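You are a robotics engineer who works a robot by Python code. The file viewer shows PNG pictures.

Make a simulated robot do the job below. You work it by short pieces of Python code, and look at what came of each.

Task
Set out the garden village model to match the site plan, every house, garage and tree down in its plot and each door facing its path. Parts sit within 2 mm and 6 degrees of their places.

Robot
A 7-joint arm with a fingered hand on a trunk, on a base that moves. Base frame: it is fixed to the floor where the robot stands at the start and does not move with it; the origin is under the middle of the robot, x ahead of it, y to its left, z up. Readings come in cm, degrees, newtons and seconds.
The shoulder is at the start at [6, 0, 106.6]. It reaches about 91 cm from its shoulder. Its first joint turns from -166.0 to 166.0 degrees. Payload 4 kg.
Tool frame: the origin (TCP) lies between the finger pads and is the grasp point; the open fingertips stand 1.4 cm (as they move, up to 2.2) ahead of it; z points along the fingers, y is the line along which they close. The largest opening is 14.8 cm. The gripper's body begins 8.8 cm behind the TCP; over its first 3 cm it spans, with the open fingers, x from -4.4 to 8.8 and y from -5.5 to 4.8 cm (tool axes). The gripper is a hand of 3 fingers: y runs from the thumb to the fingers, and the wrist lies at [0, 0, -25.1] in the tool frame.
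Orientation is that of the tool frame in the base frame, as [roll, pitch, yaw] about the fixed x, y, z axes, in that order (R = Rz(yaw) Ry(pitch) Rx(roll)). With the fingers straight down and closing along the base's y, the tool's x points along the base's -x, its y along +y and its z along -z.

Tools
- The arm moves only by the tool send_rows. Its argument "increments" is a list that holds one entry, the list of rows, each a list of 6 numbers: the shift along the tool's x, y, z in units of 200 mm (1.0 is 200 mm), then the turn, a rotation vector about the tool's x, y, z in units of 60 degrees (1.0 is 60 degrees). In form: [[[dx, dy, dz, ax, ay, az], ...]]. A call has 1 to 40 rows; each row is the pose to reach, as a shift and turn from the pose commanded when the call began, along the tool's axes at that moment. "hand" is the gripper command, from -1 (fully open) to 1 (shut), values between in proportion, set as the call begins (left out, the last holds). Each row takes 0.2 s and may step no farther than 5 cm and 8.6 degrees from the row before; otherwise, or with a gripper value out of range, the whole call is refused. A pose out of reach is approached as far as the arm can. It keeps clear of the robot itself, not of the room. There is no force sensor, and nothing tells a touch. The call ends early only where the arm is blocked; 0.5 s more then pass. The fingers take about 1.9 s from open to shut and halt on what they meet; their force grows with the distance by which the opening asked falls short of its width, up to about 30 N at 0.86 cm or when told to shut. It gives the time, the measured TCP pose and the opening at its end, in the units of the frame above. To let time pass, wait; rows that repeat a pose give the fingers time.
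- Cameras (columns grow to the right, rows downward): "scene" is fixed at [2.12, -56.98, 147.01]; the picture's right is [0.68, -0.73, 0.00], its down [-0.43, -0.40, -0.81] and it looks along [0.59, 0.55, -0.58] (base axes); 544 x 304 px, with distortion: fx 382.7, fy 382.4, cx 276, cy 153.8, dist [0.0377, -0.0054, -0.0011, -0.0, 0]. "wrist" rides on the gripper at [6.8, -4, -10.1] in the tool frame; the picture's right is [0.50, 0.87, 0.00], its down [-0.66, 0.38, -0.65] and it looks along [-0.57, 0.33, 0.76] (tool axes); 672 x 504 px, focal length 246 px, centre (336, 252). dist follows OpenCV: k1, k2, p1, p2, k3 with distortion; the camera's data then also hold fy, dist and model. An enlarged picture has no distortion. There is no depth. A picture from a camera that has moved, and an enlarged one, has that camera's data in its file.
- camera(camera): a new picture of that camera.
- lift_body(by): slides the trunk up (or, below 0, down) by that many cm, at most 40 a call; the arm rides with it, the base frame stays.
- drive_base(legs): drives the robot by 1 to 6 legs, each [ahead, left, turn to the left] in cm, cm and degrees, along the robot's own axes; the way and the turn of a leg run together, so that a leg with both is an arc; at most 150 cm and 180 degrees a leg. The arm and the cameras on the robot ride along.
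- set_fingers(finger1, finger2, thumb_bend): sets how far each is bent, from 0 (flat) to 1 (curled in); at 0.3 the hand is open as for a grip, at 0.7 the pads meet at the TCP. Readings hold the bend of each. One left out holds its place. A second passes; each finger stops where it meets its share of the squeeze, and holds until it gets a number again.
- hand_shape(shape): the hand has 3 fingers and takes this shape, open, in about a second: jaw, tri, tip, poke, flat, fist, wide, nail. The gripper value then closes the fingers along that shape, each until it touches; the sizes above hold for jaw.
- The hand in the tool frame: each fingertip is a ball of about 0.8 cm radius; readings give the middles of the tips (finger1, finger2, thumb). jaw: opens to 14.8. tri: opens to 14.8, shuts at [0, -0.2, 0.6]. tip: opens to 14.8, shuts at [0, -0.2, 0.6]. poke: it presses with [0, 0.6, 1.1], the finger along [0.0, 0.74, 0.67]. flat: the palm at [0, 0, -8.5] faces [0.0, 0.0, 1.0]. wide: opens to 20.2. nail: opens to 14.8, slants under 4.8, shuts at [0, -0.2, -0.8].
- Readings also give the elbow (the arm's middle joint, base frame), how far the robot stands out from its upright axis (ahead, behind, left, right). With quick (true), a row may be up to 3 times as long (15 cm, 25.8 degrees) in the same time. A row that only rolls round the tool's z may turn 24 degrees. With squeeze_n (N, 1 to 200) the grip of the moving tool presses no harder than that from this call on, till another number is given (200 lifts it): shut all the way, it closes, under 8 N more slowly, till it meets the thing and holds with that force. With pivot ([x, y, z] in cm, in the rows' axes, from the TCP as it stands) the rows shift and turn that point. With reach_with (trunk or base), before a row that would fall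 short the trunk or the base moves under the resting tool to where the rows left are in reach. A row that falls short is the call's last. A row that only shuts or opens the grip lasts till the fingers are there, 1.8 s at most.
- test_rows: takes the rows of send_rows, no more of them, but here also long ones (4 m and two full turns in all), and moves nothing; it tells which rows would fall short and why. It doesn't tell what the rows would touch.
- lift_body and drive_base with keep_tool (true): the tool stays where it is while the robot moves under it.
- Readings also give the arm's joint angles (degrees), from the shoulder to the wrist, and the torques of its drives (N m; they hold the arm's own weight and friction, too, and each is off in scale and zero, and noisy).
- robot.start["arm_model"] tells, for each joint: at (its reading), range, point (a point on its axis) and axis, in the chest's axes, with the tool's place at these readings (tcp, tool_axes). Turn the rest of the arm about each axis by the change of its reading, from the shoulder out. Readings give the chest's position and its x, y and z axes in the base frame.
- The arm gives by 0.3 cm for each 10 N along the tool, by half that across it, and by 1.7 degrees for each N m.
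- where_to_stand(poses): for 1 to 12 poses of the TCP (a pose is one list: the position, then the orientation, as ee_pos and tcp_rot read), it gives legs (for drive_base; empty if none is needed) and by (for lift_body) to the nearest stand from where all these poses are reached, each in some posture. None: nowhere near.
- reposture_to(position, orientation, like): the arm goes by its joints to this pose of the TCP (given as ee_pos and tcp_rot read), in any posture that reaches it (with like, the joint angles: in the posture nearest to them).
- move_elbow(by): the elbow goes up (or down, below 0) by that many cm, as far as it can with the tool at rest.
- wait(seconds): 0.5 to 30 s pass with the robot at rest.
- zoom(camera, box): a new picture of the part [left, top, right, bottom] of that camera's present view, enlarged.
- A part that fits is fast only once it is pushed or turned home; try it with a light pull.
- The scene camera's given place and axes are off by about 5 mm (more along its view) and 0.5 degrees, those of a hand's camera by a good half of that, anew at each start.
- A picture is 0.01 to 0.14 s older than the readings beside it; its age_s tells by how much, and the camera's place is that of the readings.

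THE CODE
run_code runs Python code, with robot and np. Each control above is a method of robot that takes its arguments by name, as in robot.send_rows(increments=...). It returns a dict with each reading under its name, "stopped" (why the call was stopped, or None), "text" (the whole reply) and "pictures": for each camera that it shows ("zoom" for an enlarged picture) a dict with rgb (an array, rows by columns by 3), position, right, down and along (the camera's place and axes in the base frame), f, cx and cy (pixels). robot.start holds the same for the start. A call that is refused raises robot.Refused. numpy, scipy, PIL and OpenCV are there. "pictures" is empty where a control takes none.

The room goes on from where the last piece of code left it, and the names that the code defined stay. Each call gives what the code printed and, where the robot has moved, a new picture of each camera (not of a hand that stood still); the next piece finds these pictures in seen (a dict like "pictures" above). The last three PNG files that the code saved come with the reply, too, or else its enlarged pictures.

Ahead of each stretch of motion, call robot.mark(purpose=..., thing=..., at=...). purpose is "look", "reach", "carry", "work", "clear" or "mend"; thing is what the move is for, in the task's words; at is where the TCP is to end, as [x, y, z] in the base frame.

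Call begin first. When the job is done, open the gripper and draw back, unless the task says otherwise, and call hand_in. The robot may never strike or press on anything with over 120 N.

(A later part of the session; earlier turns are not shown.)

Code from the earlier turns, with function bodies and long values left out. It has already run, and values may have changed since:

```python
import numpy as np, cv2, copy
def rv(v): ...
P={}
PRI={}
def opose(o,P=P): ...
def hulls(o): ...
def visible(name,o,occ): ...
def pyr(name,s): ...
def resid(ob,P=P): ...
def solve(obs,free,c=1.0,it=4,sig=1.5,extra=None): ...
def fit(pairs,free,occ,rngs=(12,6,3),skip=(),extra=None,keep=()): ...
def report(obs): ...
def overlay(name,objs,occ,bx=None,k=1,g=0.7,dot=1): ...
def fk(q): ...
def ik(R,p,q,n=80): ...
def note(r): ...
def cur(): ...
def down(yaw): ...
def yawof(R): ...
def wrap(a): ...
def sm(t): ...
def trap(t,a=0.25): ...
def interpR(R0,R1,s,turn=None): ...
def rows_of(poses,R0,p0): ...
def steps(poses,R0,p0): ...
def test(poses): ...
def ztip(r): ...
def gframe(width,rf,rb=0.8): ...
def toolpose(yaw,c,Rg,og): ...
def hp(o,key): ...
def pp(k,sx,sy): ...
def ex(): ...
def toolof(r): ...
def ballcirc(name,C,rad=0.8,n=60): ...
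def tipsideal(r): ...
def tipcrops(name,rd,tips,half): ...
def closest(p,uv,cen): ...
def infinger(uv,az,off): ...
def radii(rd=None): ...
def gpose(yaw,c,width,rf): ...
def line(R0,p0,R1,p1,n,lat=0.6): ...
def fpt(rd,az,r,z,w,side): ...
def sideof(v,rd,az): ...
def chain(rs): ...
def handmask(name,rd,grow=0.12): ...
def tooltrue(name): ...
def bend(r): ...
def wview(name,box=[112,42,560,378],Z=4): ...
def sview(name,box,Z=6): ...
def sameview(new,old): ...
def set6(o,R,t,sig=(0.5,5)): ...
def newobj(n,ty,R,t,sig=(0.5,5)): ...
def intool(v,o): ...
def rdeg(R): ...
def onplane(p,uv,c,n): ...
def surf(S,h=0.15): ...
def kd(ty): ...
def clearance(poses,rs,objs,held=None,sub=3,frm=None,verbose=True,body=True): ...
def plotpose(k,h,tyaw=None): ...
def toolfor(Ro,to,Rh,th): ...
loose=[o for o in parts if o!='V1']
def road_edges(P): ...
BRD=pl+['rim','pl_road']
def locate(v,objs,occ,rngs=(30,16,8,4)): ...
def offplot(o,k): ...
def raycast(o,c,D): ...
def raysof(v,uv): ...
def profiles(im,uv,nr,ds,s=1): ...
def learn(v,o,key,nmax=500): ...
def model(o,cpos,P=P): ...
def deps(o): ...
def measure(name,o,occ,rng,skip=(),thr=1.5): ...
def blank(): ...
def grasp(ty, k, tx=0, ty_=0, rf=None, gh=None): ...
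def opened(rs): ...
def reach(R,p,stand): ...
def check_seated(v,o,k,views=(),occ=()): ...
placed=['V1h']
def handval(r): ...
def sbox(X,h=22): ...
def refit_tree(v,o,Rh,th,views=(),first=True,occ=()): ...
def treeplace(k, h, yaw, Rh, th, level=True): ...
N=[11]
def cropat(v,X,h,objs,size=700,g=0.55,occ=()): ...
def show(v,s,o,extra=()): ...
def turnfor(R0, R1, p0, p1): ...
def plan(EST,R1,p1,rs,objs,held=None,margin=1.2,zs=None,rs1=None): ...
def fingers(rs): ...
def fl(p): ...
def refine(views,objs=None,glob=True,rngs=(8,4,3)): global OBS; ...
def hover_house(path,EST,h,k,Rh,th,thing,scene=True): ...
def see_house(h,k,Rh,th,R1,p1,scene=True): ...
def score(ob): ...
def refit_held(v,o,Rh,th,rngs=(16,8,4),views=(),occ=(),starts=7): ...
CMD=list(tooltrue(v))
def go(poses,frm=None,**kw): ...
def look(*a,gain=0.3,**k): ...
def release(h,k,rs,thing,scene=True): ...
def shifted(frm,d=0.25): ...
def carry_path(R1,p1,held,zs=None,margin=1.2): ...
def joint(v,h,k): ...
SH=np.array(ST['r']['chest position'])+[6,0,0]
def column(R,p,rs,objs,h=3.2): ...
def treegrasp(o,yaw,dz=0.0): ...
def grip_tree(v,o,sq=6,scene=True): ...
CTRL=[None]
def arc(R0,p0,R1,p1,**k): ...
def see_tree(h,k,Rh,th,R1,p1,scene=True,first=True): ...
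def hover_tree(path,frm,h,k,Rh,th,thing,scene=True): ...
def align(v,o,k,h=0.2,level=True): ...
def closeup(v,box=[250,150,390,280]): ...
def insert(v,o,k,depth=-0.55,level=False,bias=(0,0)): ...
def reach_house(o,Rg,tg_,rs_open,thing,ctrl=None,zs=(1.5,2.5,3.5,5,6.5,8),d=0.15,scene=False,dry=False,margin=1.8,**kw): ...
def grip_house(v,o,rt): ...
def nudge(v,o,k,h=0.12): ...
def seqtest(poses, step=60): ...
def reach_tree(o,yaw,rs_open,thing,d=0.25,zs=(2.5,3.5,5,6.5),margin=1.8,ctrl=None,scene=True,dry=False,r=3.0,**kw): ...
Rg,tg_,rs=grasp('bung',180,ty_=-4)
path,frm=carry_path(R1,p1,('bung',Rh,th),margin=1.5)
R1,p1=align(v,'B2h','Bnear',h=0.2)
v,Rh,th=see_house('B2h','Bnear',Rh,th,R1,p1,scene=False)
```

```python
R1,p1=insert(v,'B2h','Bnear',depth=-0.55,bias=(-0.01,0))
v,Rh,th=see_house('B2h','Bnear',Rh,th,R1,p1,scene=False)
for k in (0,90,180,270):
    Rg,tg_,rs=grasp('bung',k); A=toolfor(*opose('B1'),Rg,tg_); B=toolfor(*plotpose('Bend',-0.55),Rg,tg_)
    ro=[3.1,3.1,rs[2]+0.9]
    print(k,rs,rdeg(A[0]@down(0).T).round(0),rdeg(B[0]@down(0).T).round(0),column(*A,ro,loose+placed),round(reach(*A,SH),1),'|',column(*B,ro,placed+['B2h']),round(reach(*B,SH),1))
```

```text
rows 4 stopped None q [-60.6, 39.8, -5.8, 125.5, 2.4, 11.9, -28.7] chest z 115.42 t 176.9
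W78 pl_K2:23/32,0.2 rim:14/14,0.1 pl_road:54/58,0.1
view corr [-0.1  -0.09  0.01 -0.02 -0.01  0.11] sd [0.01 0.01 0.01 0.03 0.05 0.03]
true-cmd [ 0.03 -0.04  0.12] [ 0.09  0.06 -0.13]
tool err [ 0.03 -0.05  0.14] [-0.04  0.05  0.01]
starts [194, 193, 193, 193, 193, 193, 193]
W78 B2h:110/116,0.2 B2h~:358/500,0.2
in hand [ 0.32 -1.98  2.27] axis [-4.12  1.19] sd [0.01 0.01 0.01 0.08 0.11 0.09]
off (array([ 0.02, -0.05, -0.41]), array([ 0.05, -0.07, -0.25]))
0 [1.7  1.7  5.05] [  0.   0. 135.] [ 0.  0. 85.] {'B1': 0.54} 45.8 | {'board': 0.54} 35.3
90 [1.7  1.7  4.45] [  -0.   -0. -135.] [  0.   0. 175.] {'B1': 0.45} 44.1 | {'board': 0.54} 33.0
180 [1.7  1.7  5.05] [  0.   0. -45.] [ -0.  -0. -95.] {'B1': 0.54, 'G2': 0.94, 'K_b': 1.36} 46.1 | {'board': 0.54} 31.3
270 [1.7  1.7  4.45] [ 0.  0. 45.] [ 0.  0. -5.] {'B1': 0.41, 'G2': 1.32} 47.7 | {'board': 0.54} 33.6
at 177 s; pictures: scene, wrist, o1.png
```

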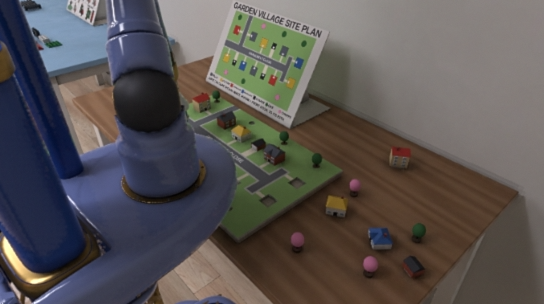

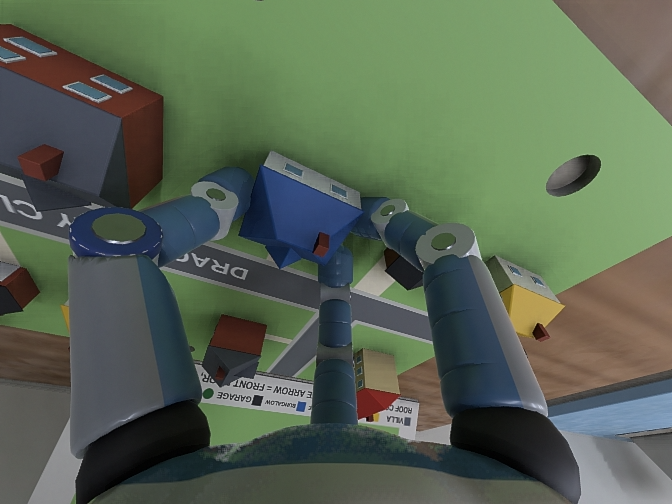

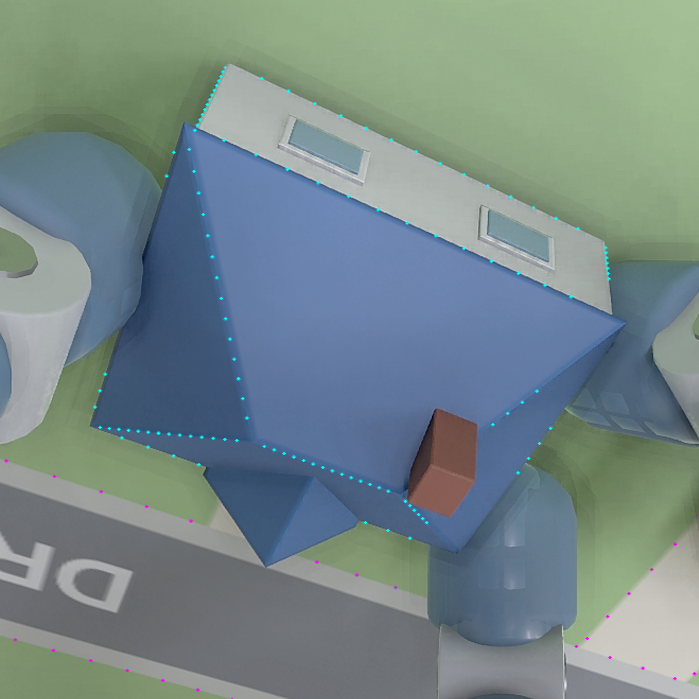

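```python
v=release('B2h','Bnear',[3.2,3.2,5.9],'bungalow',scene=False); print(radii())
for d in (0,0.1,0.2,0.3): print(d,column(*shifted(tuple(CMD),d),radii(),placed,h=5),column(*shifted(tuple(CMD),d),[3.2,3.2,6],placed,h=5))
Rg,tg_,rs=grasp('bung',0)
pa=reach_house('B1',Rg,tg_,[3.1,3.1,6.0],'bungalow',d=0.2,dry=True,zs=(3.5,5,6.5),ctrl=[(70,5)]); print(test(pa))
for R,p in pa: print(p,round(reach(R,p,SH),1))
```

```text
fingers [2.59 2.78 5.93] [0.45 0.63 0.49] t 178.1
W79 pl_K2:21/32,0.1 rim:13/13,0.0 pl_road:60/64,0.1
view corr [-0.11 -0.08  0.01 -0.01 -0.02  0.1 ] sd [0.02 0.01 0.01 0.03 0.05 0.03]
true-cmd [ 0.03 -0.01  0.11] [ 0.08  0.01 -0.1 ]
starts [226, 225, 131, 86]
W79 B2h:136/157,0.3 B2h~:370/500,0.2
in hand [ 0.35 -2.03  2.44] axis [-4.24  1.26] sd [0.01 0.   0.01 0.07 0.1  0.08]
SEATED? Bnear (array([ 0.01, -0.07, -0.56]), array([0.01, 0.02, 0.  ]))
[2.59 2.78 5.93]
0 {'B2h': 0.15, 'board': 0.37, 'V1h': 0.66, 'G3h': 1.04} {'board': 0.36, 'B2h': 0.54, 'V1h': 0.63, 'G3h': 0.94}
0.1 {'B2h': 0.25, 'board': 0.37, 'V1h': 0.75, 'G3h': 0.95} {'board': 0.36, 'B2h': 0.62, 'V1h': 0.72, 'G3h': 0.85}
0.2 {'B2h': 0.34, 'board': 0.37, 'V1h': 0.85, 'G3h': 0.85} {'board': 0.36, 'B2h': 0.52, 'G3h': 0.76, 'V1h': 0.82}
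0.3 {'B2h': 0.35, 'board': 0.37, 'G3h': 0.76, 'V1h': 0.95} {'board': 0.36, 'B2h': 0.42, 'G3h': 0.67, 'V1h': 0.92}
plan: worst 0.13 dz 5 lead 0.45 tail 0.35 rows 21 turn -38 j7~-90 [4.3 2.5] {'B2h': (0.52, 0), 'board': (0.81, 0), 'G3h': (0.83, 0), 'V1h': (0.88, 0), 'B1': (1.45, 20), 'V2h': (1.9, 10)} reach 45.5
clear {'B2h': (0.49, 0), 'B1': (0.56, 22), 'board': (0.66, 0), 'V1h': (0.74, 0), 'G3h': (0.93, 0), 'table': (1.09, 23), 'V2h': (1.88, 10)}
(np.float64(4.342485119951921), np.float64(2.5489133349823474)) [ 2.   2.   1.   0.   0.   0.   0.   0.   0.   0.   0.   0.   0.   0.   0.   0.  -0.2 -1.7 -2.1 -1.3 -1.  -0.6 -0.2]
every row is in reach
fingertips at the last pose, as now bent (base frame): [[61.8, -30.0, 82.0], [65.1, -33.2, 81.9], [58.2, -36.7, 82.0]]
[53.5  30.05 84.66] 36.7
[53.51 30.03 86.64] 36.4
[54.04 29.21 88.65] 35.9
[55.3  27.16 89.61] 35.1
[57.13 23.82 89.61] 34.1
[58.98 19.89 89.61] 33.1
[60.57 15.85 89.61] 32.3
[61.9  11.72 89.61] 31.9
[62.97  7.51 89.61] 31.7
[63.78  3.24 89.61] 31.9
[64.35 -1.06 89.61] 32.5
[64.69 -5.39 89.61] 33.3
[64.82 -9.73 89.61] 34.5
[ 64.74 -14.07  89.61] 36.0
[ 64.47 -18.41  89.61] 37.8
[ 64.03 -22.73  89.61] 39.8
[ 63.43 -26.98  89.61] 42.0
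[ 62.88 -30.21  89.38] 43.8
[ 62.53 -32.02  87.7 ] 45.0
[ 62.45 -32.46  85.63] 45.4
[ 62.45 -32.46  84.28] 45.6
[ 62.45 -32.46  83.32] 45.7
[ 62.45 -32.46  82.74] 45.8
[ 62.45 -32.46  82.55] 45.8
at 178 s; pictures: scene, wrist, o1.png
```

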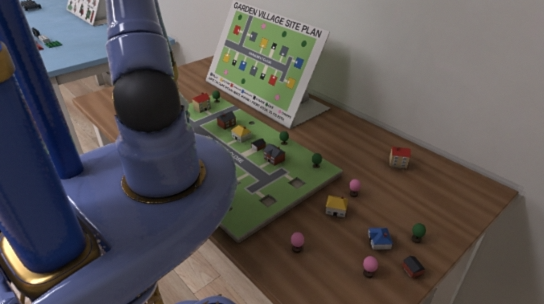

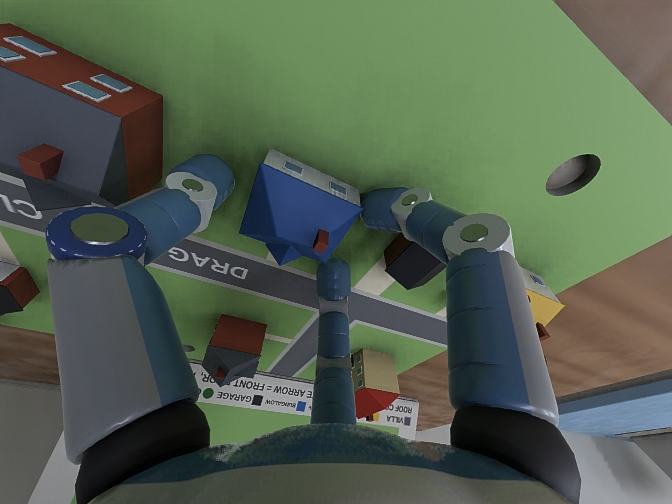

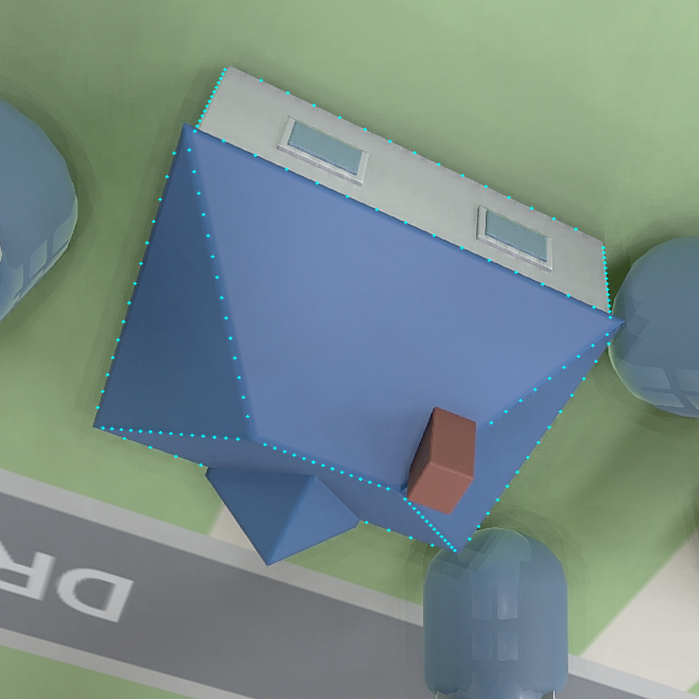

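```python
v=reach_house('B1',Rg,tg_,[3.1,3.1,6.0],'bungalow',d=0.22,zs=(5,),ctrl=[(68,5)],scene=True)
```

```text
plan: worst 0.13 dz 5 lead 0.45 tail 0.35 rows 21 turn -38 j7~-90 [4.3 2.6] {'B2h': (0.5, 0), 'board': (0.81, 0), 'G3h': (0.81, 0), 'V1h': (0.9, 0), 'B1': (1.45, 20), 'V2h': (1.82, 10)} reach 45.5
clear {'B2h': (0.5, 0), 'B1': (0.56, 22), 'board': (0.66, 0), 'V1h': (0.75, 0), 'G3h': (0.92, 0), 'table': (1.09, 23), 'V2h': (1.82, 10)}
(np.float64(4.320715123632412), np.float64(2.554138068023831)) [ 2.   2.   1.   0.   0.   0.   0.   0.   0.   0.   0.   0.   0.   0.   0.   0.  -0.3 -1.7 -2.1 -1.3 -1.  -0.6 -0.2]
rows 24 stopped None q [43.5, 48.6, -2.7, 105.5, 5.0, 25.9, -94.9] chest z 115.44 t 183.2
[3.21 3.15 5.93]
W80 rim:7/7,0.4 C1:106/121,0.4 B1:122/150,0.3 G2:41/45,0.2 K_b:22/38,0.9 K_c:8/14,1.1 O_a:64/79,0.4
view corr [ 0.07 -0.07  0.16  0.05 -0.04 -0.01] sd [0.01 0.   0.   0.02 0.03 0.01]
true-cmd [-0.02  0.01 -0.05] [ 0.09 -0.05  0.24]
part off [-0.02  0.01 -0.06]
at 183 s; pictures: scene, wrist, o1.png
```

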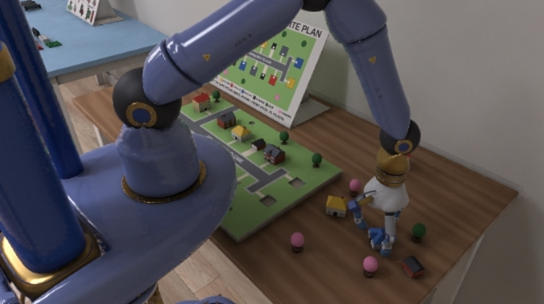

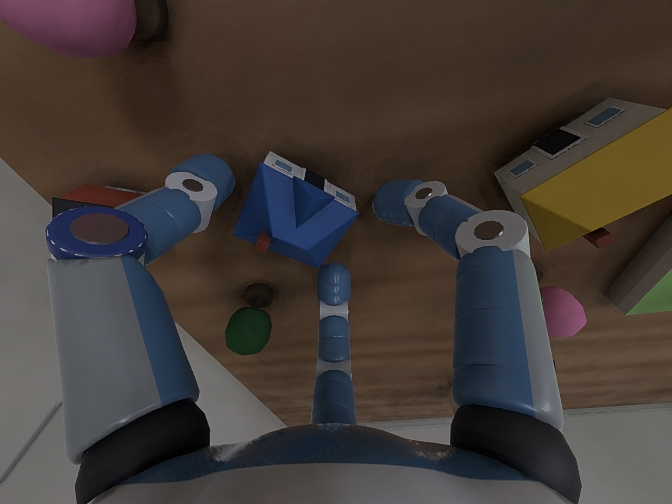

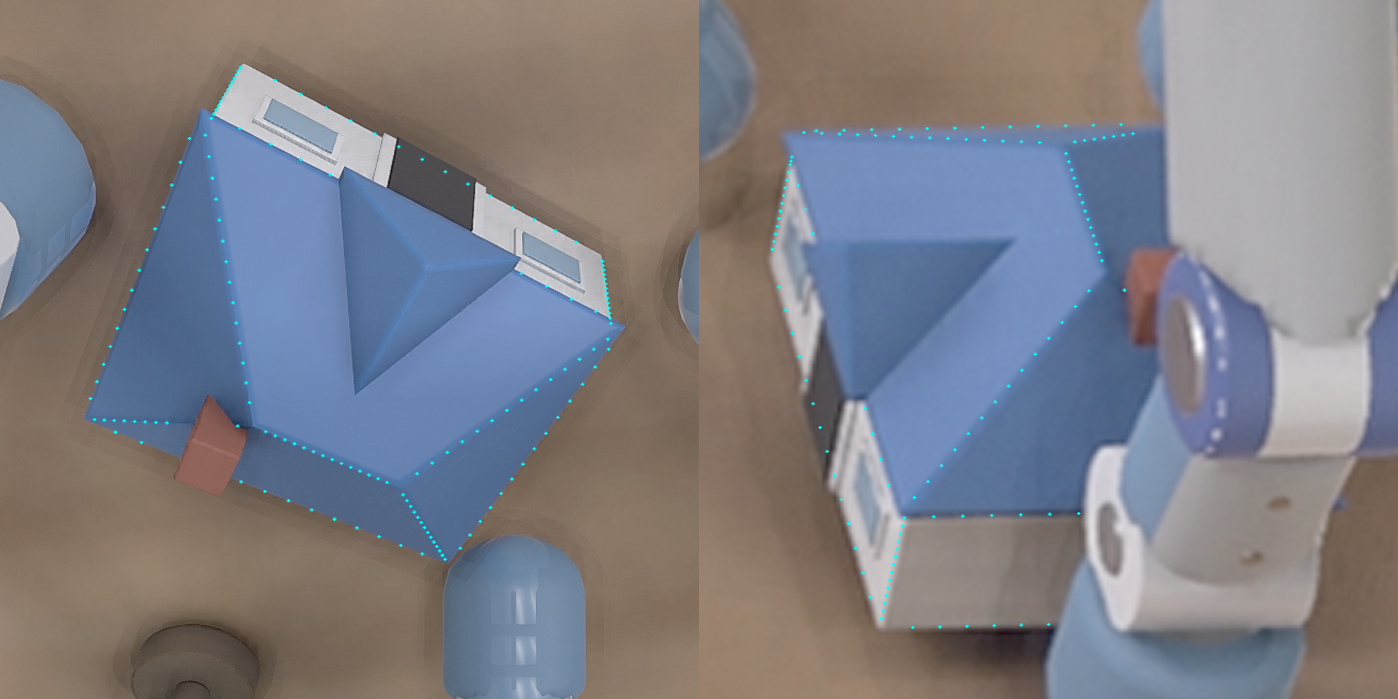

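```python
w,Rh,th=grip_house(v,'B1',4.75)
print(rdeg(Rh@Rg.T), th-tg_)
R1,p1=toolfor(*plotpose('Bend',0.5),Rh,th); CTRL[0]=None
path,frm=carry_path(R1,p1,('bung',Rh,th),margin=1.5); print(steps(path,*frm))
for R,p in path: print(p,rdeg(R@down(0).T)[2].round(0))
print(column(*toolfor(*plotpose('Bend',-0.55),Rh,th),radii(),placed)); print(test(path))
```

```text
fingers [2.21 2.26 4.91] [0.91 0.89 0.52] t 184.5
[1.97 1.6  5.  ] [0.89 0.76 0.73]
starts [221, 218, 53, 50, 45, 44, 31]
W81 B1h:112/125,0.3 B1h~:453/500,0.2
in hand [-0.25 -2.02  2.4 ] axis [ 0.01 -0.11] sd [0.01 0.   0.01 0.06 0.08 0.1 ]
[-0.12 -0.01  4.89] [-0.25  0.08 -0.03]
plan: worst 0.37 dz 4.5 lead 0.45 tail 0.35 rows 12 turn -45 j7~-18 [4.3 7.9] {'table*': (0.39, 0), 'board*': (0.95, 11), 'table': (1.4, 0), 'board': (1.95, 11)} reach 34.9
(np.float64(4.334264574126341), np.float64(7.928660875246684))
[ 62.44 -32.46  83.29] 135.0
[ 62.44 -32.46  85.08] 135.0
[ 62.47 -32.05  87.22] 134.0
[ 62.63 -30.26  89.  ] 131.0
[ 62.91 -27.06  89.73] 125.0
[ 63.28 -22.8   89.73] 117.0
[ 63.66 -18.48  89.73] 109.0
[ 64.04 -14.18  89.73] 101.0
[ 64.34 -10.76  89.71] 95.0
[64.51 -8.76 88.41] 91.0
[64.56 -8.18 86.32] 90.0
[64.56 -8.18 85.23] 90.0
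[64.56 -8.18 84.91] 90.0
[64.56 -8.18 84.78] 90.0
{'board': 0.45}
every row is in reach
fingertips at the last pose, as now bent (base frame): [[65.8, -6.4, 83.8], [65.6, -9.4, 83.9], [59.7, -8.1, 84.0]]
at 185 s; pictures: scene, wrist, o1.png
```

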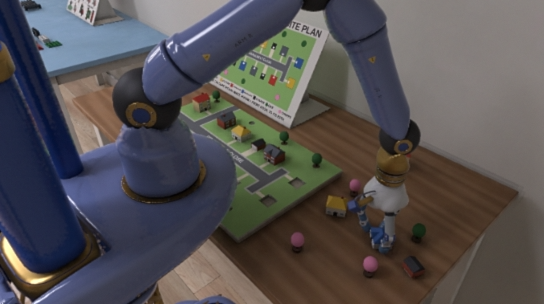

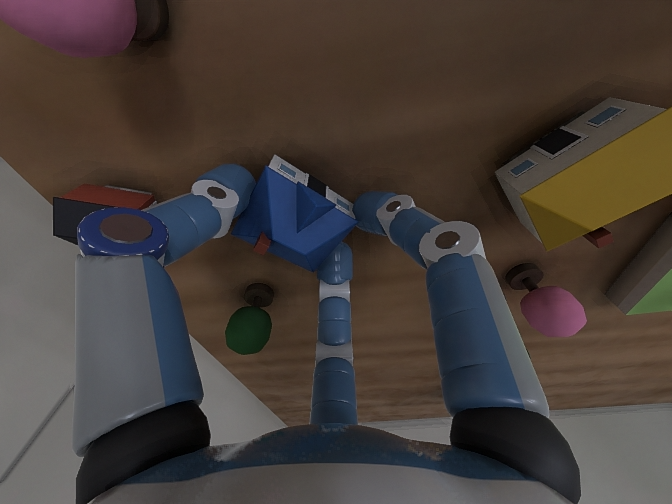

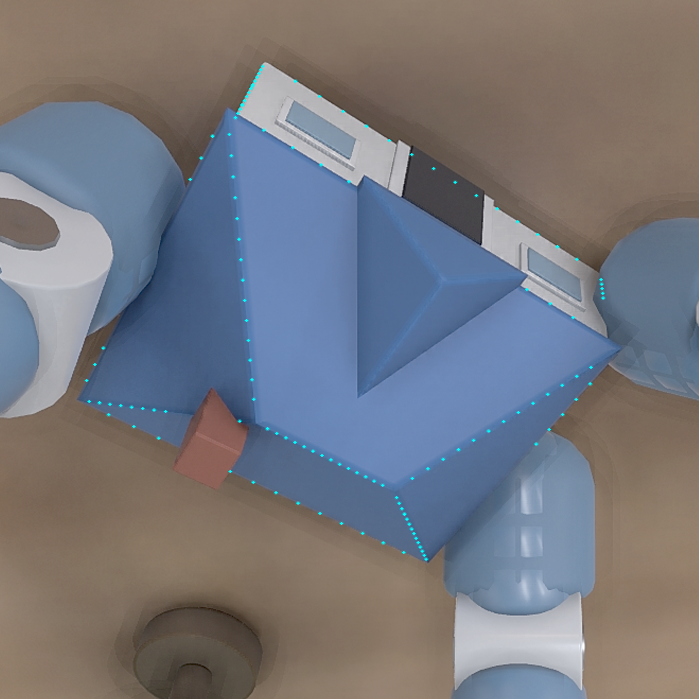

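```python
r=note(robot.wait(seconds=0.5)); print(radii(), r['fingertips'])
ft=np.array(r['fingertips']); print(ft)
z=robot.zoom(camera='wrist',box=[300,160,420,280])
b=sbox(opose('B1')[1]+[0,0,2]); z2=robot.zoom(camera='scene',box=b)
```

```text
[1.93 1.4  5.08] [[1.67, 0.97, 0.93], [-1.16, 0.78, 0.83], [0.02, -5.08, 0.65]]
[[ 1.67  0.97  0.93]
 [-1.16  0.78  0.83]
 [ 0.02 -5.08  0.65]]
at 185 s; pictures: scene, wrist, 1558_zoom.png, 1559_zoom.png
```

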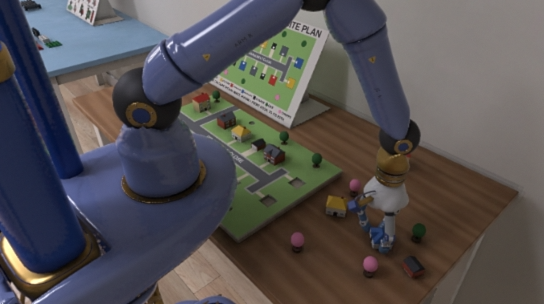

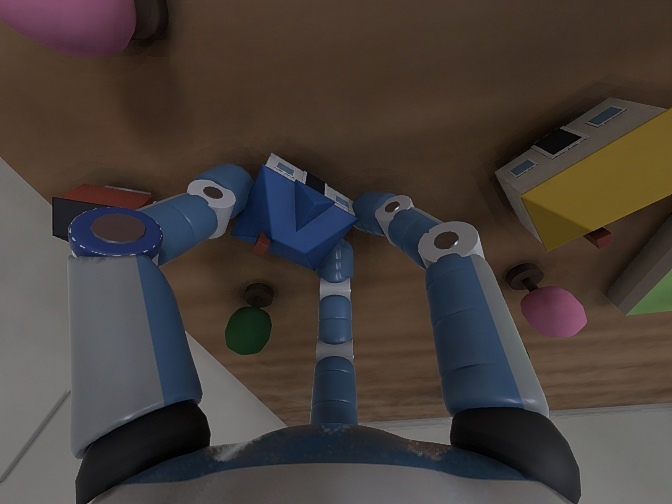

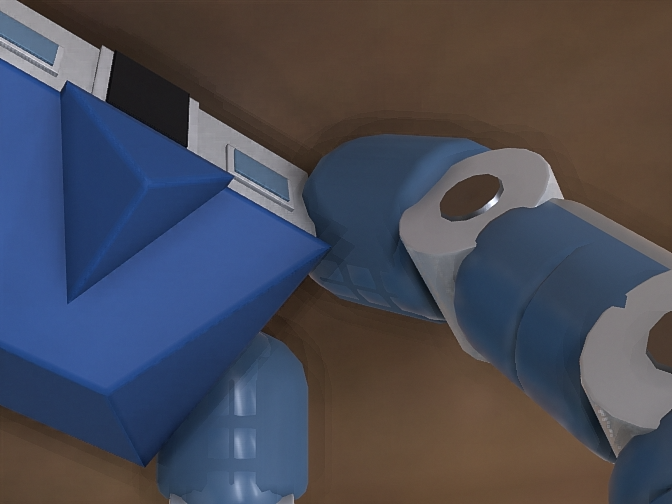

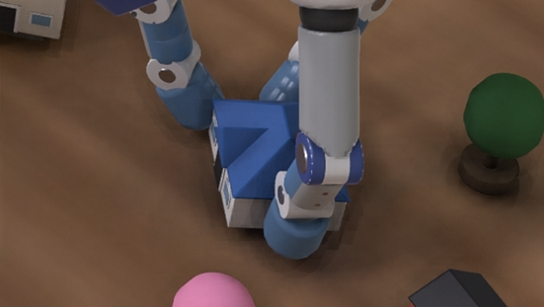

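```python
N[0]+=1; w='W%d'%N[0]; wview(w,[168,100,420,320],Z=4); sameview(w,v); handmask(w,r,0.0)
Rh,th,oh=refit_held(w,'B1h',Rh,th,rngs=(20,12,6,4)); show(w,(),'B1h'); print(rdeg(Rh@Rg.T), th-tg_)
print((ft-th)@Rh)
print({k:r[k] for k in r if 'bend' in k or 'grip' in k or 'open' in k})
```

```text
starts [222, 222, 222, 222, 221, 221, 221]
W82 B1h:110/125,0.3 B1h~:462/500,0.2
in hand [-0.16 -2.1   2.36] axis [0.   0.55] sd [0.01 0.   0.01 0.06 0.08 0.1 ]
[ 0.55 -0.02  3.26] [-0.16  0.   -0.07]
[[ 2.   -2.95  1.46]
 [-0.83 -2.92  1.56]
 [ 0.01  3.    1.68]]
{'bend': [0.63, 0.66, 0.47]}
at 185 s; pictures: o1.png
```

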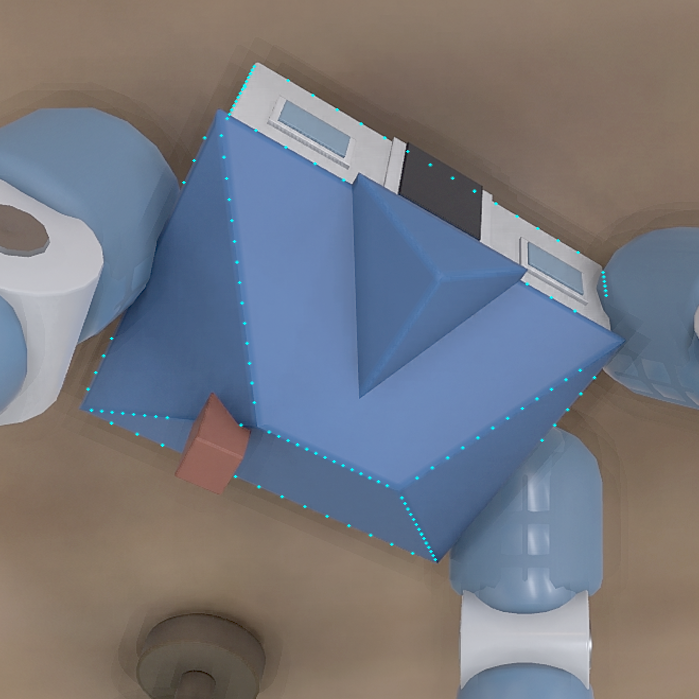

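```python
R1,p1=toolfor(*plotpose('Bend',0.5),Rh,th); CTRL[0]=None
path,frm=carry_path(R1,p1,('bung',Rh,th),margin=1.5); print(steps(path,*frm))
v,Rh,th=hover_house(path,frm,'B1h','Bend',Rh,th,'bungalow',scene=True)
```

```text
plan: worst 0.37 dz 4.5 lead 0.45 tail 0.35 rows 12 turn -46 j7~-17 [4.3 8.2] {'table*': (0.42, 0), 'board*': (0.95, 11), 'table': (1.4, 0), 'board': (1.94, 11)} reach 34.7
(np.float64(4.296797508282908), np.float64(8.192936131571805))
rows 14 stopped None q [5.5, 37.3, -8.9, 129.4, 22.8, 14.0, -33.2] chest z 115.44 t 188.5
[1.74 1.29 4.92]
W83 pl_Bend:3/10,0.1 pl_Cend:34/40,0.2 rim:18/18,0.1 pl_road:37/47,0.5 C1:113/118,0.2 K_a:53/72,0.2
view corr [ 0.04  0.03 -0.03  0.01  0.02 -0.02] sd [0.01 0.01 0.01 0.02 0.02 0.01]
true-cmd [-0.05 -0.   -0.13] [-0.05 -0.03 -0.22]
tool err [-0.05 -0.   -0.13] [-0.05 -0.03 -0.22]
starts [168, 168, 167, 165, 163, 149, 90]
W83 B1h:94/103,0.2 B1h~:309/500,0.3
in hand [-0.15 -1.97  2.4 ] axis [1.47 0.37] sd [0.01 0.01 0.01 0.08 0.11 0.13]
off (array([0.08, 0.02, 0.33]), array([-1.51, -0.27,  1.26]))
S83 B1h:43/79,1.2
at 189 s; pictures: scene, wrist, o1.png
```

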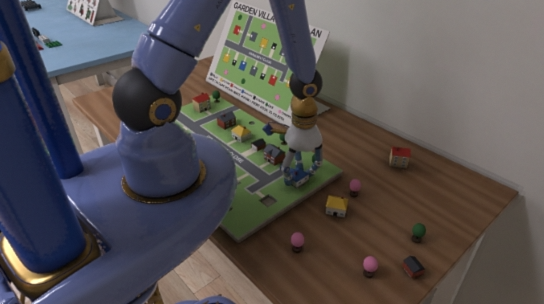

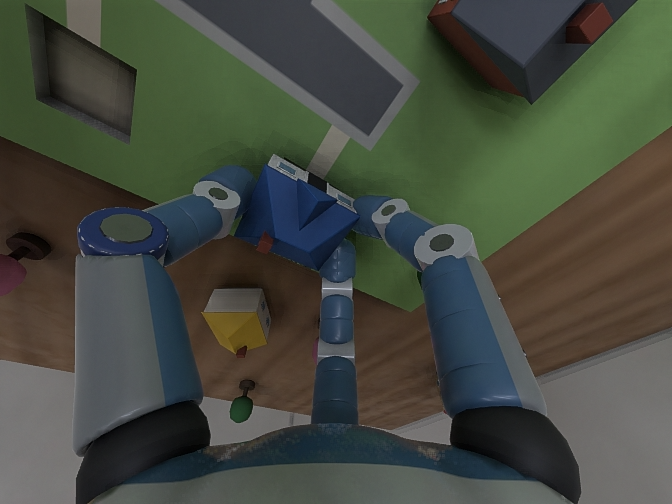

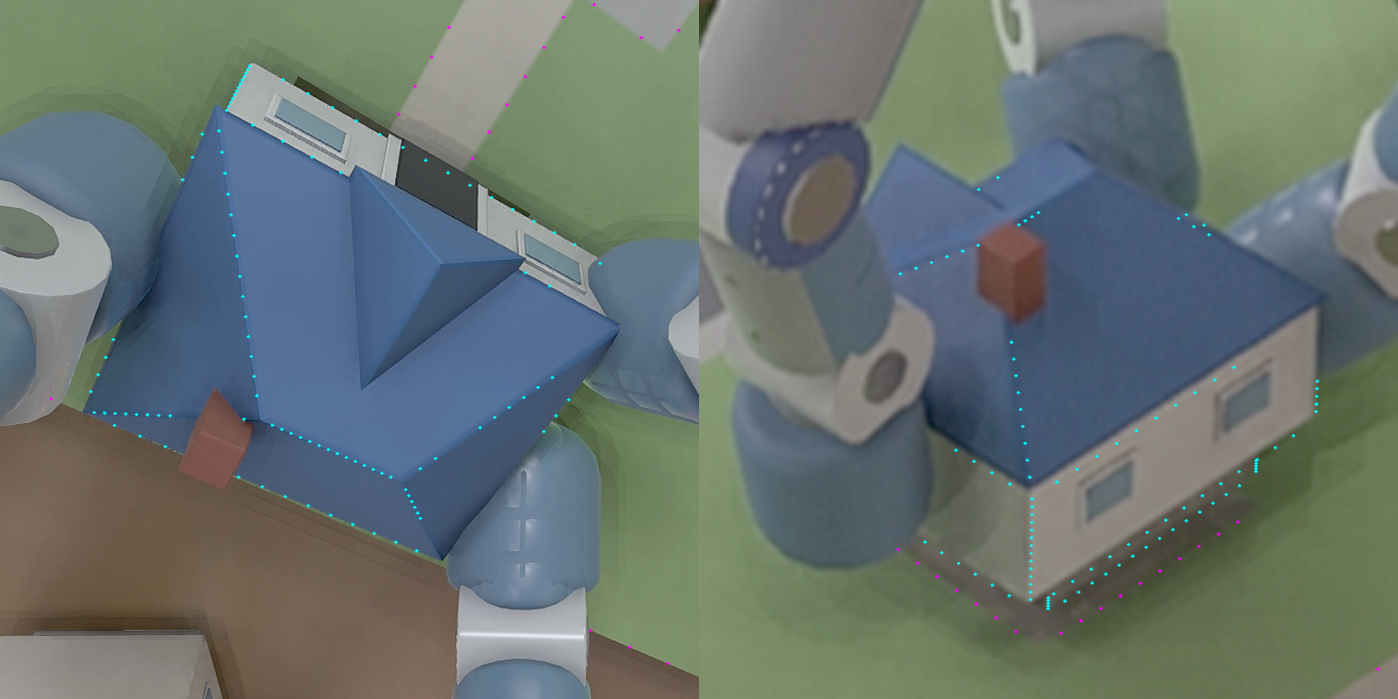

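```python
s='S'+v[1:]
w=closeup(v,box=[228,140,378,280])
res=[]
Rt,pt_=tooltrue(v); rnd=np.random.RandomState(3); base=P['o_B1h'].copy(); pri=PRI['o_B1h']
for i in range(10):
    P['o_B1h']=base.copy()
    if i:
        Ro,to=opose('B1h'); a=rnd.randn(3)*[2.5,2.5,0.8]; c=np.array([0,0,2.0]); set6('B1h',rv(a)@Ro,to+c-rv(a)@c+rnd.randn(3)*0.08); PRI['o_B1h']=pri
    oh,sd=fit([(w,'B1h'),(s,'B1h')],['o_B1h'],loose+placed,rngs=(20,12,6,4),skip=(4,5)); res.append((score(oh),P['o_B1h'].copy(),offplot('B1h','Bend')))
res.sort(key=lambda x:-x[0])
for x in res: print(round(x[0]),x[2])
P['o_B1h']=res[0][1].copy(); oh,sd=fit([(w,'B1h'),(s,'B1h')],['o_B1h'],loose+placed,rngs=(4,3),skip=(4,5)); report(oh); print(offplot('B1h','Bend'),intool(v,'B1h'))
show(w,(s,),'B1h',BRD)
```

```text
167 (array([0.07, 0.03, 0.37]), array([-1.64, -0.21,  1.26]))
167 (array([0.07, 0.03, 0.37]), array([-1.64, -0.21,  1.26]))
167 (array([0.07, 0.03, 0.37]), array([-1.64, -0.21,  1.26]))
167 (array([0.07, 0.03, 0.37]), array([-1.64, -0.21,  1.26]))
167 (array([0.07, 0.03, 0.37]), array([-1.64, -0.21,  1.26]))
167 (array([0.07, 0.03, 0.37]), array([-1.64, -0.21,  1.26]))
167 (array([0.07, 0.04, 0.37]), array([-1.64, -0.21,  1.27]))
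166 (array([0.07, 0.03, 0.37]), array([-1.64, -0.22,  1.27]))
154 (array([0.08, 0.03, 0.39]), array([-1.95, -0.34,  1.29]))
129 (array([0.01, 0.04, 0.4 ]), array([-1.88, -0.47,  1.77]))
W84 B1h:98/109,0.4
S83 B1h:75/77,0.6
(array([0.07, 0.04, 0.37]), array([-1.63, -0.24,  1.29])) (array([[ 1.  ,  0.03,  0.03],
       [ 0.03, -1.  ,  0.01],
       [ 0.03, -0.01, -1.  ]]), array([-0.13, -1.97,  2.36]))
at 189 s; pictures: o1.png
```

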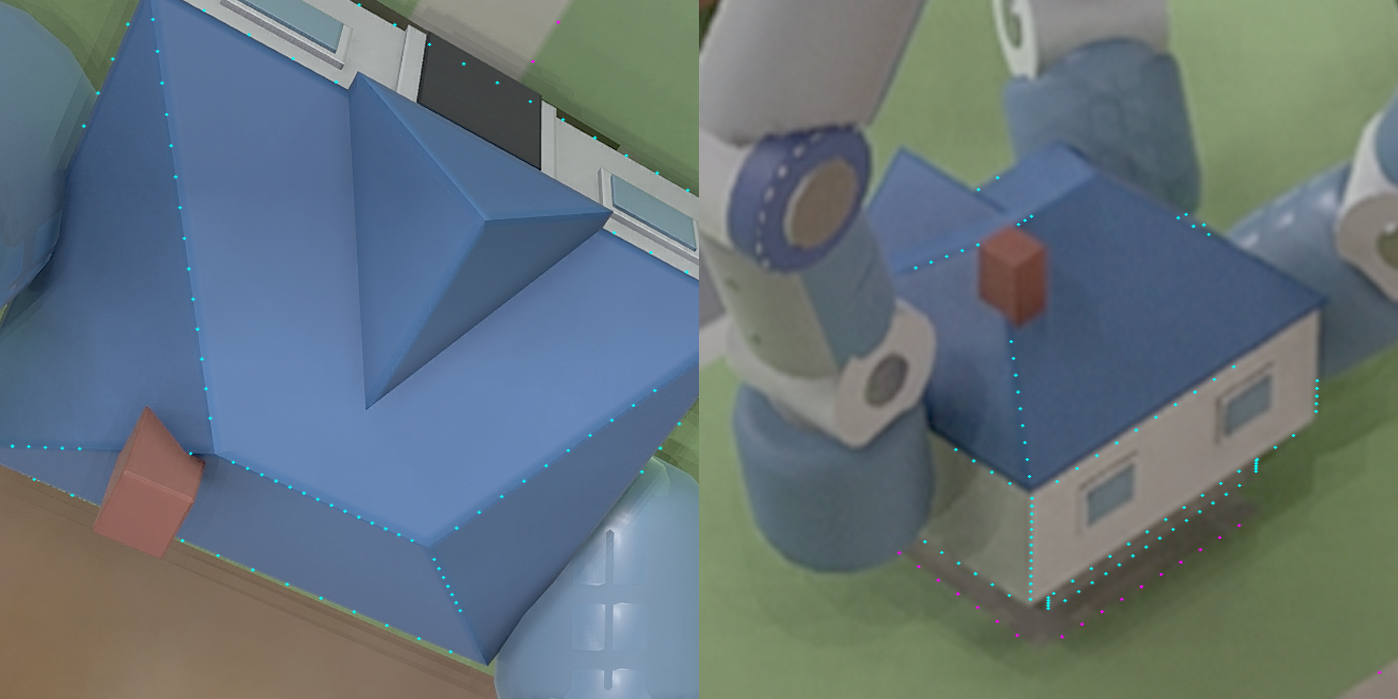

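```python
Rh,th=intool(v,'B1h')
R1,p1=align(v,'B1h','Bend',h=0.18); print(radii())
v,Rh,th=see_house('B1h','Bend',Rh,th,R1,p1,scene=True); joint(v,'B1h','Bend')
```

```text
rows 4 stopped None q [8.4, 37.5, -7.1, 129.0, 23.6, 14.8, -34.4] chest z 115.44 t 189.6
[1.74 1.29 4.92]
W85 pl_Cend:34/40,0.2 rim:18/18,0.1 pl_road:40/48,0.3 C1:97/101,0.2 K_a:54/72,0.3
view corr [-0.12 -0.09 -0.12 -0.02 -0.01 -0.08] sd [0.01 0.01 0.01 0.02 0.02 0.01]
true-cmd [-0.03  0.09 -0.02] [-0.07  0.02  0.14]
tool err [0.   0.09 0.07] [-0.03  0.04  0.29]
starts [170, 170, 170, 170, 170, 170, 168]
W85 B1h:98/103,0.1 B1h~:299/500,0.3
in hand [-0.15 -1.97  2.4 ] axis [1.48 0.35] sd [0.01 0.01 0.01 0.08 0.1  0.13]
off (array([-0.  ,  0.06,  0.21]), array([ 0.08, -0.01,  0.28]))
S85 B1h:77/82,0.8
W85 B1h:98/102,0.2 B1h~:296/500,0.3
S85 B1h:78/80,0.5
joint off (array([-0.  ,  0.06,  0.23]), array([-0.01, -0.03,  0.31]))
at 190 s; pictures: scene, wrist, o1.png
```

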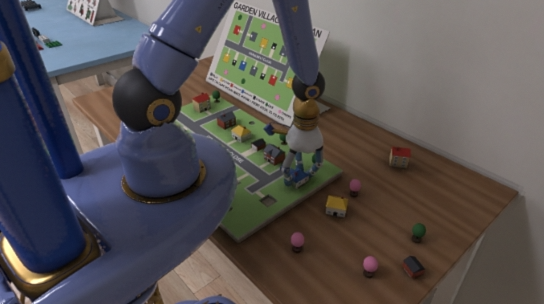

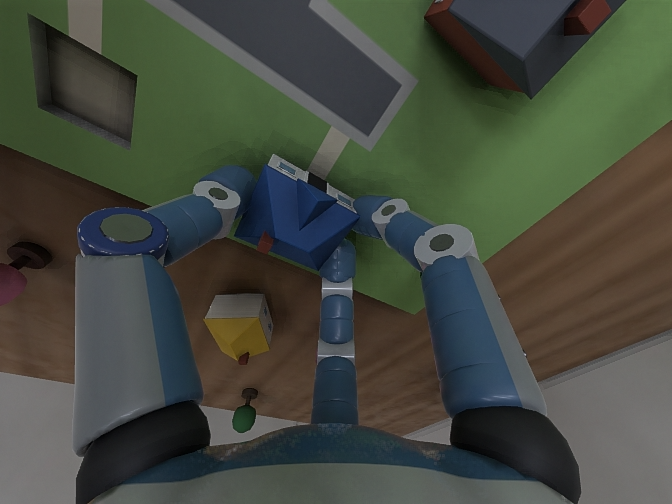

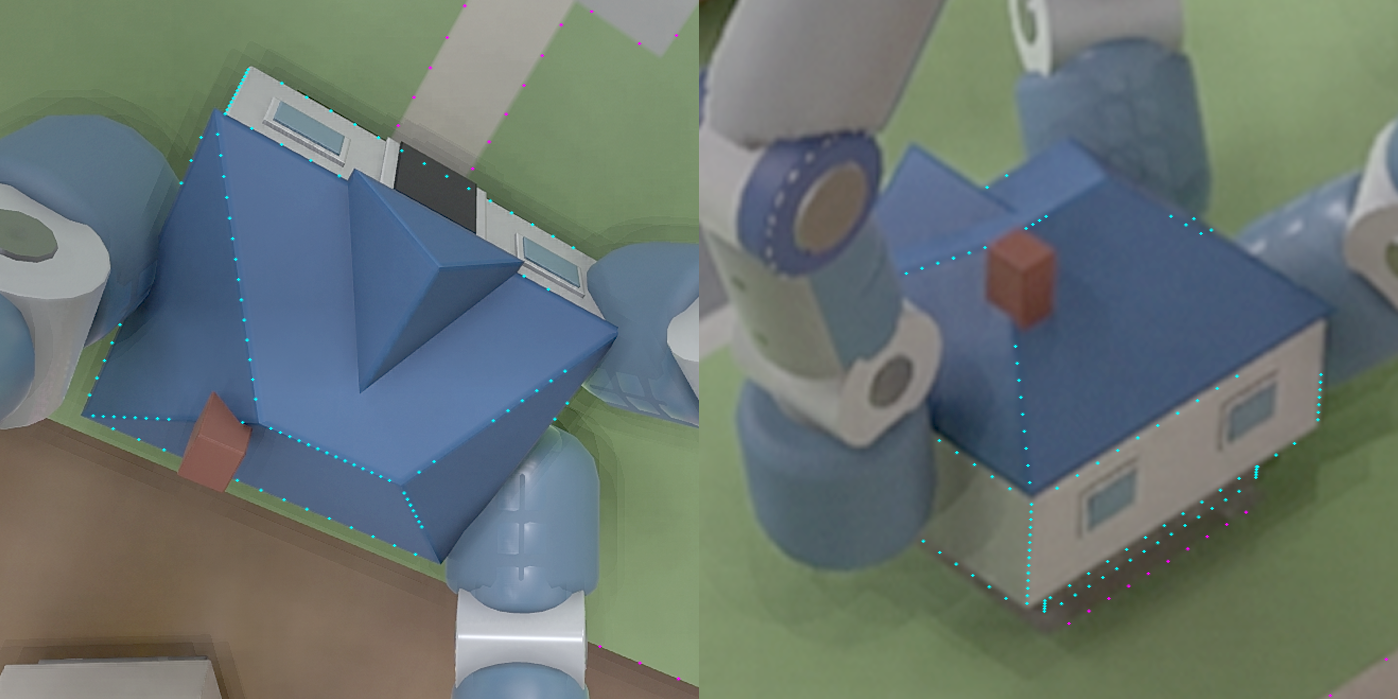

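```python
R1,p1=insert(v,'B1h','Bend',depth=-0.55,bias=(0,0.025))
v,Rh,th=see_house('B1h','Bend',Rh,th,R1,p1,scene=True)
for yaw in range(0,181,15):
    Ra,pa_=treegrasp('K_c',yaw); Rb,pb=treeplace('K1',-0.55,yaw,Ra.T,Ra.T@(opose('K_c')[1]-pa_))
    print(yaw,'pick',column(Ra,pa_,[3,3,3],[o for o in loose+placed+['B1h'] if o!='K_c'],h=4),'place',column(Rb,pb,[2.85,2.85,5.5],placed))
for k in (0,90,180,270):
    Rg,tg_,rs=grasp('town',k); A=toolfor(*opose('T2'),Rg,tg_); B=toolfor(*plotpose('Tnear',-0.55),Rg,tg_)
    ro=[3.1,3.1,rs[2]+0.9]
    print(k,rs,rdeg(A[0]@down(0).T).round(0),rdeg(B[0]@down(0).T).round(0),column(*A,ro,loose+placed),round(reach(*A,SH),1),'|',column(*B,ro,placed+['B1h']))
```

```text
rows 4 stopped None q [9.1, 38.9, -6.3, 128.4, 23.9, 13.8, -34.7] chest z 115.44 t 190.9
W86 pl_Cend:30/36,0.2 rim:26/26,0.1 pl_road:31/43,0.4 C1:67/71,0.3 K_a:30/43,0.3
view corr [ 0.02 -0.04 -0.06 -0.07  0.05 -0.04] sd [0.01 0.01 0.01 0.03 0.03 0.02]
true-cmd [ 0.2   0.03 -0.  ] [-0.03 -0.08  0.06]
tool err [ 0.22 -0.03  0.01] [ 0.02 -0.1  -0.03]
starts [181, 181, 181, 181, 159, 72, 53]
W86 B1h:109/116,0.3 B1h~:315/500,0.2
in hand [-0.14 -2.19  2.3 ] axis [0.74 1.72] sd [0.01 0.01 0.01 0.08 0.1  0.13]
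off (array([ 0.  ,  0.01, -0.45]), array([ 0.8 ,  1.29, -0.09]))
S86 B1h:78/82,0.5
0 pick {'C1': 1.32} place {}
15 pick {} place {'V3h': 1.35}
30 pick {} place {'V3h': -0.08}
45 pick {} place {'V3h': -0.96}
60 pick {} place {'V3h': -0.86}
75 pick {} place {'V3h': 0.34}
90 pick {'C1': 1.21} place {'C2h': 0.79}
105 pick {'C1': 0.94} place {'C2h': -0.3}
120 pick {'C1': 1.26} place {'C2h': 0.12}
135 pick {} place {'C2h': 1.03}
150 pick {} place {'V3h': 0.94}
165 pick {} place {'V3h': 0.5}
180 pick {} place {'V3h': 0.6}
0 [1.7  1.7  5.05] [ 0.  0. 31.] [ 0.  0. -5.] {'T2': 0.53} 65.1 | {}
90 [1.7  1.7  4.45] [  0.   0. 121.] [ 0.  0. 85.] {'T2': 0.44} 64.6 | {}
180 [1.7  1.7  5.05] [  -0.   -0. -149.] [  0.   0. 175.] {'T2': 0.53} 61.8 | {}
270 [1.7  1.7  4.45] [  0.   0. -59.] [ -0.  -0. -95.] {'T2': 0.44} 62.4 | {}
at 191 s; pictures: scene, wrist, o1.png
```

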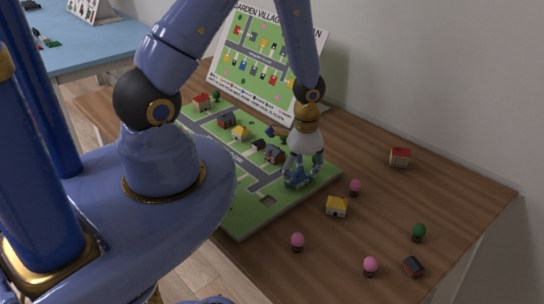

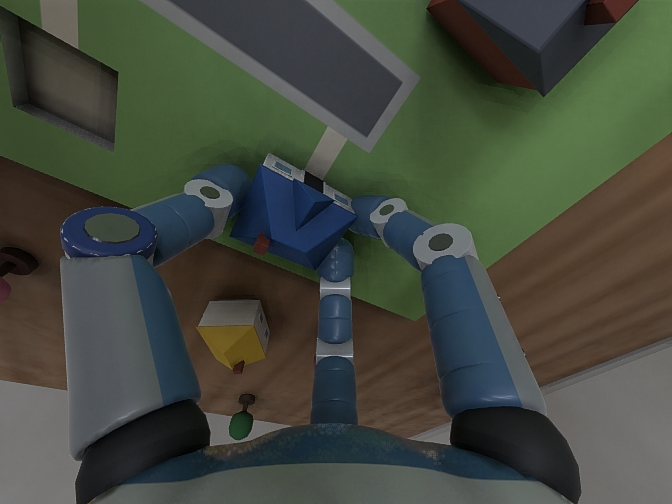

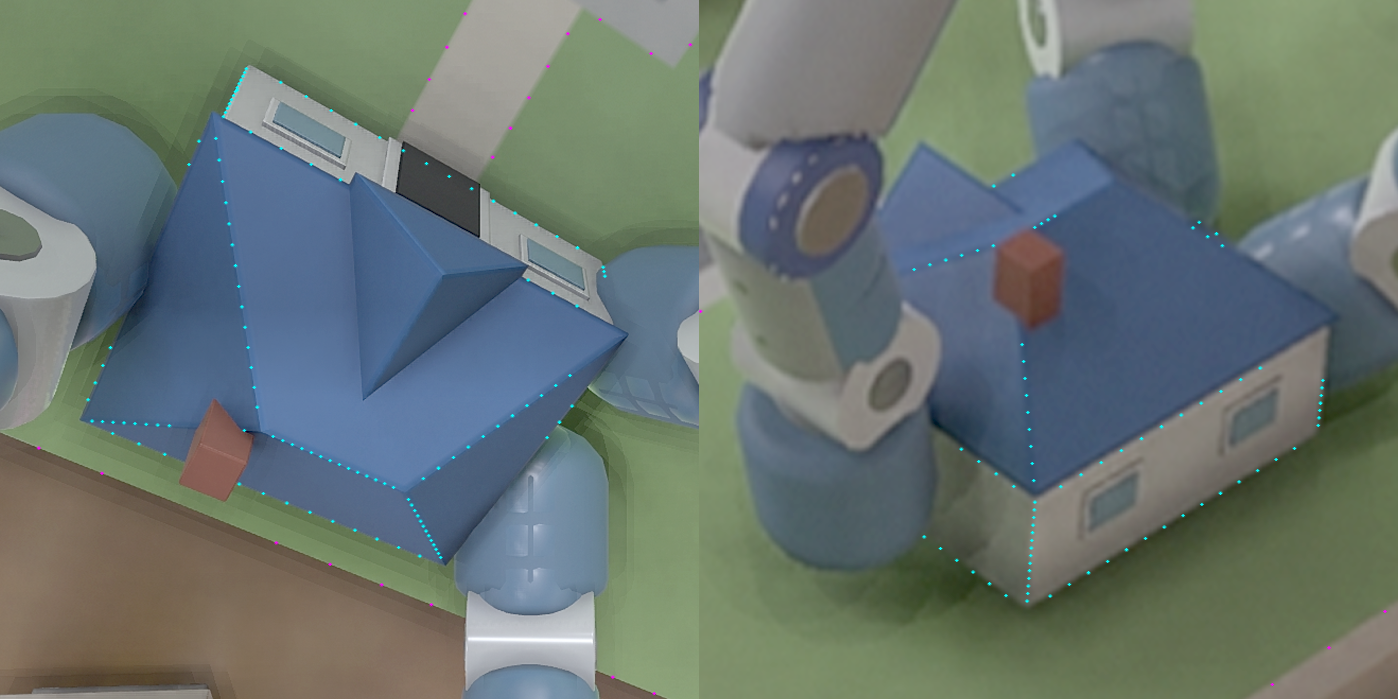

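```python
v=release('B1h','Bend',[3.2,3.2,6.0],'bungalow'); print(radii())
for d in (0,0.1,0.2,0.3): print(d,column(*shifted(tuple(CMD),d),radii(),placed,h=5),column(*shifted(tuple(CMD),d),[3.2,3.2,6.05],placed,h=5))
a,b=reach_tree('K_c',55,[3.2,3.2,6.05],'cherry tree',d=0.2,dry=True)
for R,p in a+b: print(p)
```

```text
fingers [2.77 2.35 6.14] [0.81 0.7  0.52] t 192.2
W87 pl_Cend:31/37,0.2 rim:25/25,0.1 pl_road:27/43,0.5 C1:78/80,0.3 K_a:21/28,0.2
view corr [ 0.03 -0.03 -0.05 -0.07  0.05 -0.04] sd [0.01 0.01 0.01 0.02 0.03 0.02]
true-cmd [ 0.1   0.03 -0.04] [-0.03 -0.    0.07]
starts [217, 217, 217, 217]
W87 B1h:136/144,0.2 B1h~:334/500,0.3
in hand [-0.18 -2.19  2.38] axis [1.58 0.38] sd [0.01 0.   0.01 0.06 0.1  0.1 ]
SEATED? Bend (array([-0.04, -0.02, -0.57]), array([-0.02, -0.03, -0.07]))
[2.77 2.35 6.14]
0 {'B1h': 0.11, 'board': 0.44} {'board': 0.45, 'B1h': 0.63}
0.1 {'B1h': 0.2, 'board': 0.44} {'board': 0.45, 'B1h': 0.53}
0.2 {'B1h': 0.3, 'board': 0.44} {'B1h': 0.43, 'board': 0.45}
0.3 {'B1h': 0.4, 'board': 0.44} {'B1h': 0.33, 'board': 0.45}
plan: worst 0.15 dz 2.5 lead 0.45 tail 0.35 rows 10 turn -32 j7~-16 [3.5 8.3] {'B1h': (0.45, 0), 'board': (0.86, 0)} reach 44.6
clear {'B1h': (0.55, 0), 'board': (0.72, 0)}
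clear {'K_c': (0.8, 5)}
clear {'K_c': (0.99, 5), 'C1': (1.52, 5)}
(np.float64(3.491665630115097), np.float64(8.288051191657981)) [ 1.9  2.1  1.6  0.3  0.  -0.  -0.6 -0.4 -1.1 -1.4 -1.4 -1.1 -0.4]
[64.81 -8.46 84.56]
[64.81 -8.46 86.46]
[65.02 -8.93 88.61]
[ 65.73 -10.44  90.17]
[ 66.92 -13.01  90.47]
[ 68.4  -16.18  90.47]
[ 69.6  -18.76  90.47]
[ 70.53 -20.77  89.82]
[ 70.53 -20.77  89.39]
[ 70.53 -20.77  88.31]
[ 70.53 -20.77  86.9 ]
[ 70.53 -20.77  85.49]
[ 70.53 -20.77  84.41]
[ 70.53 -20.77  83.97]
at 192 s; pictures: scene, wrist, o1.png
```

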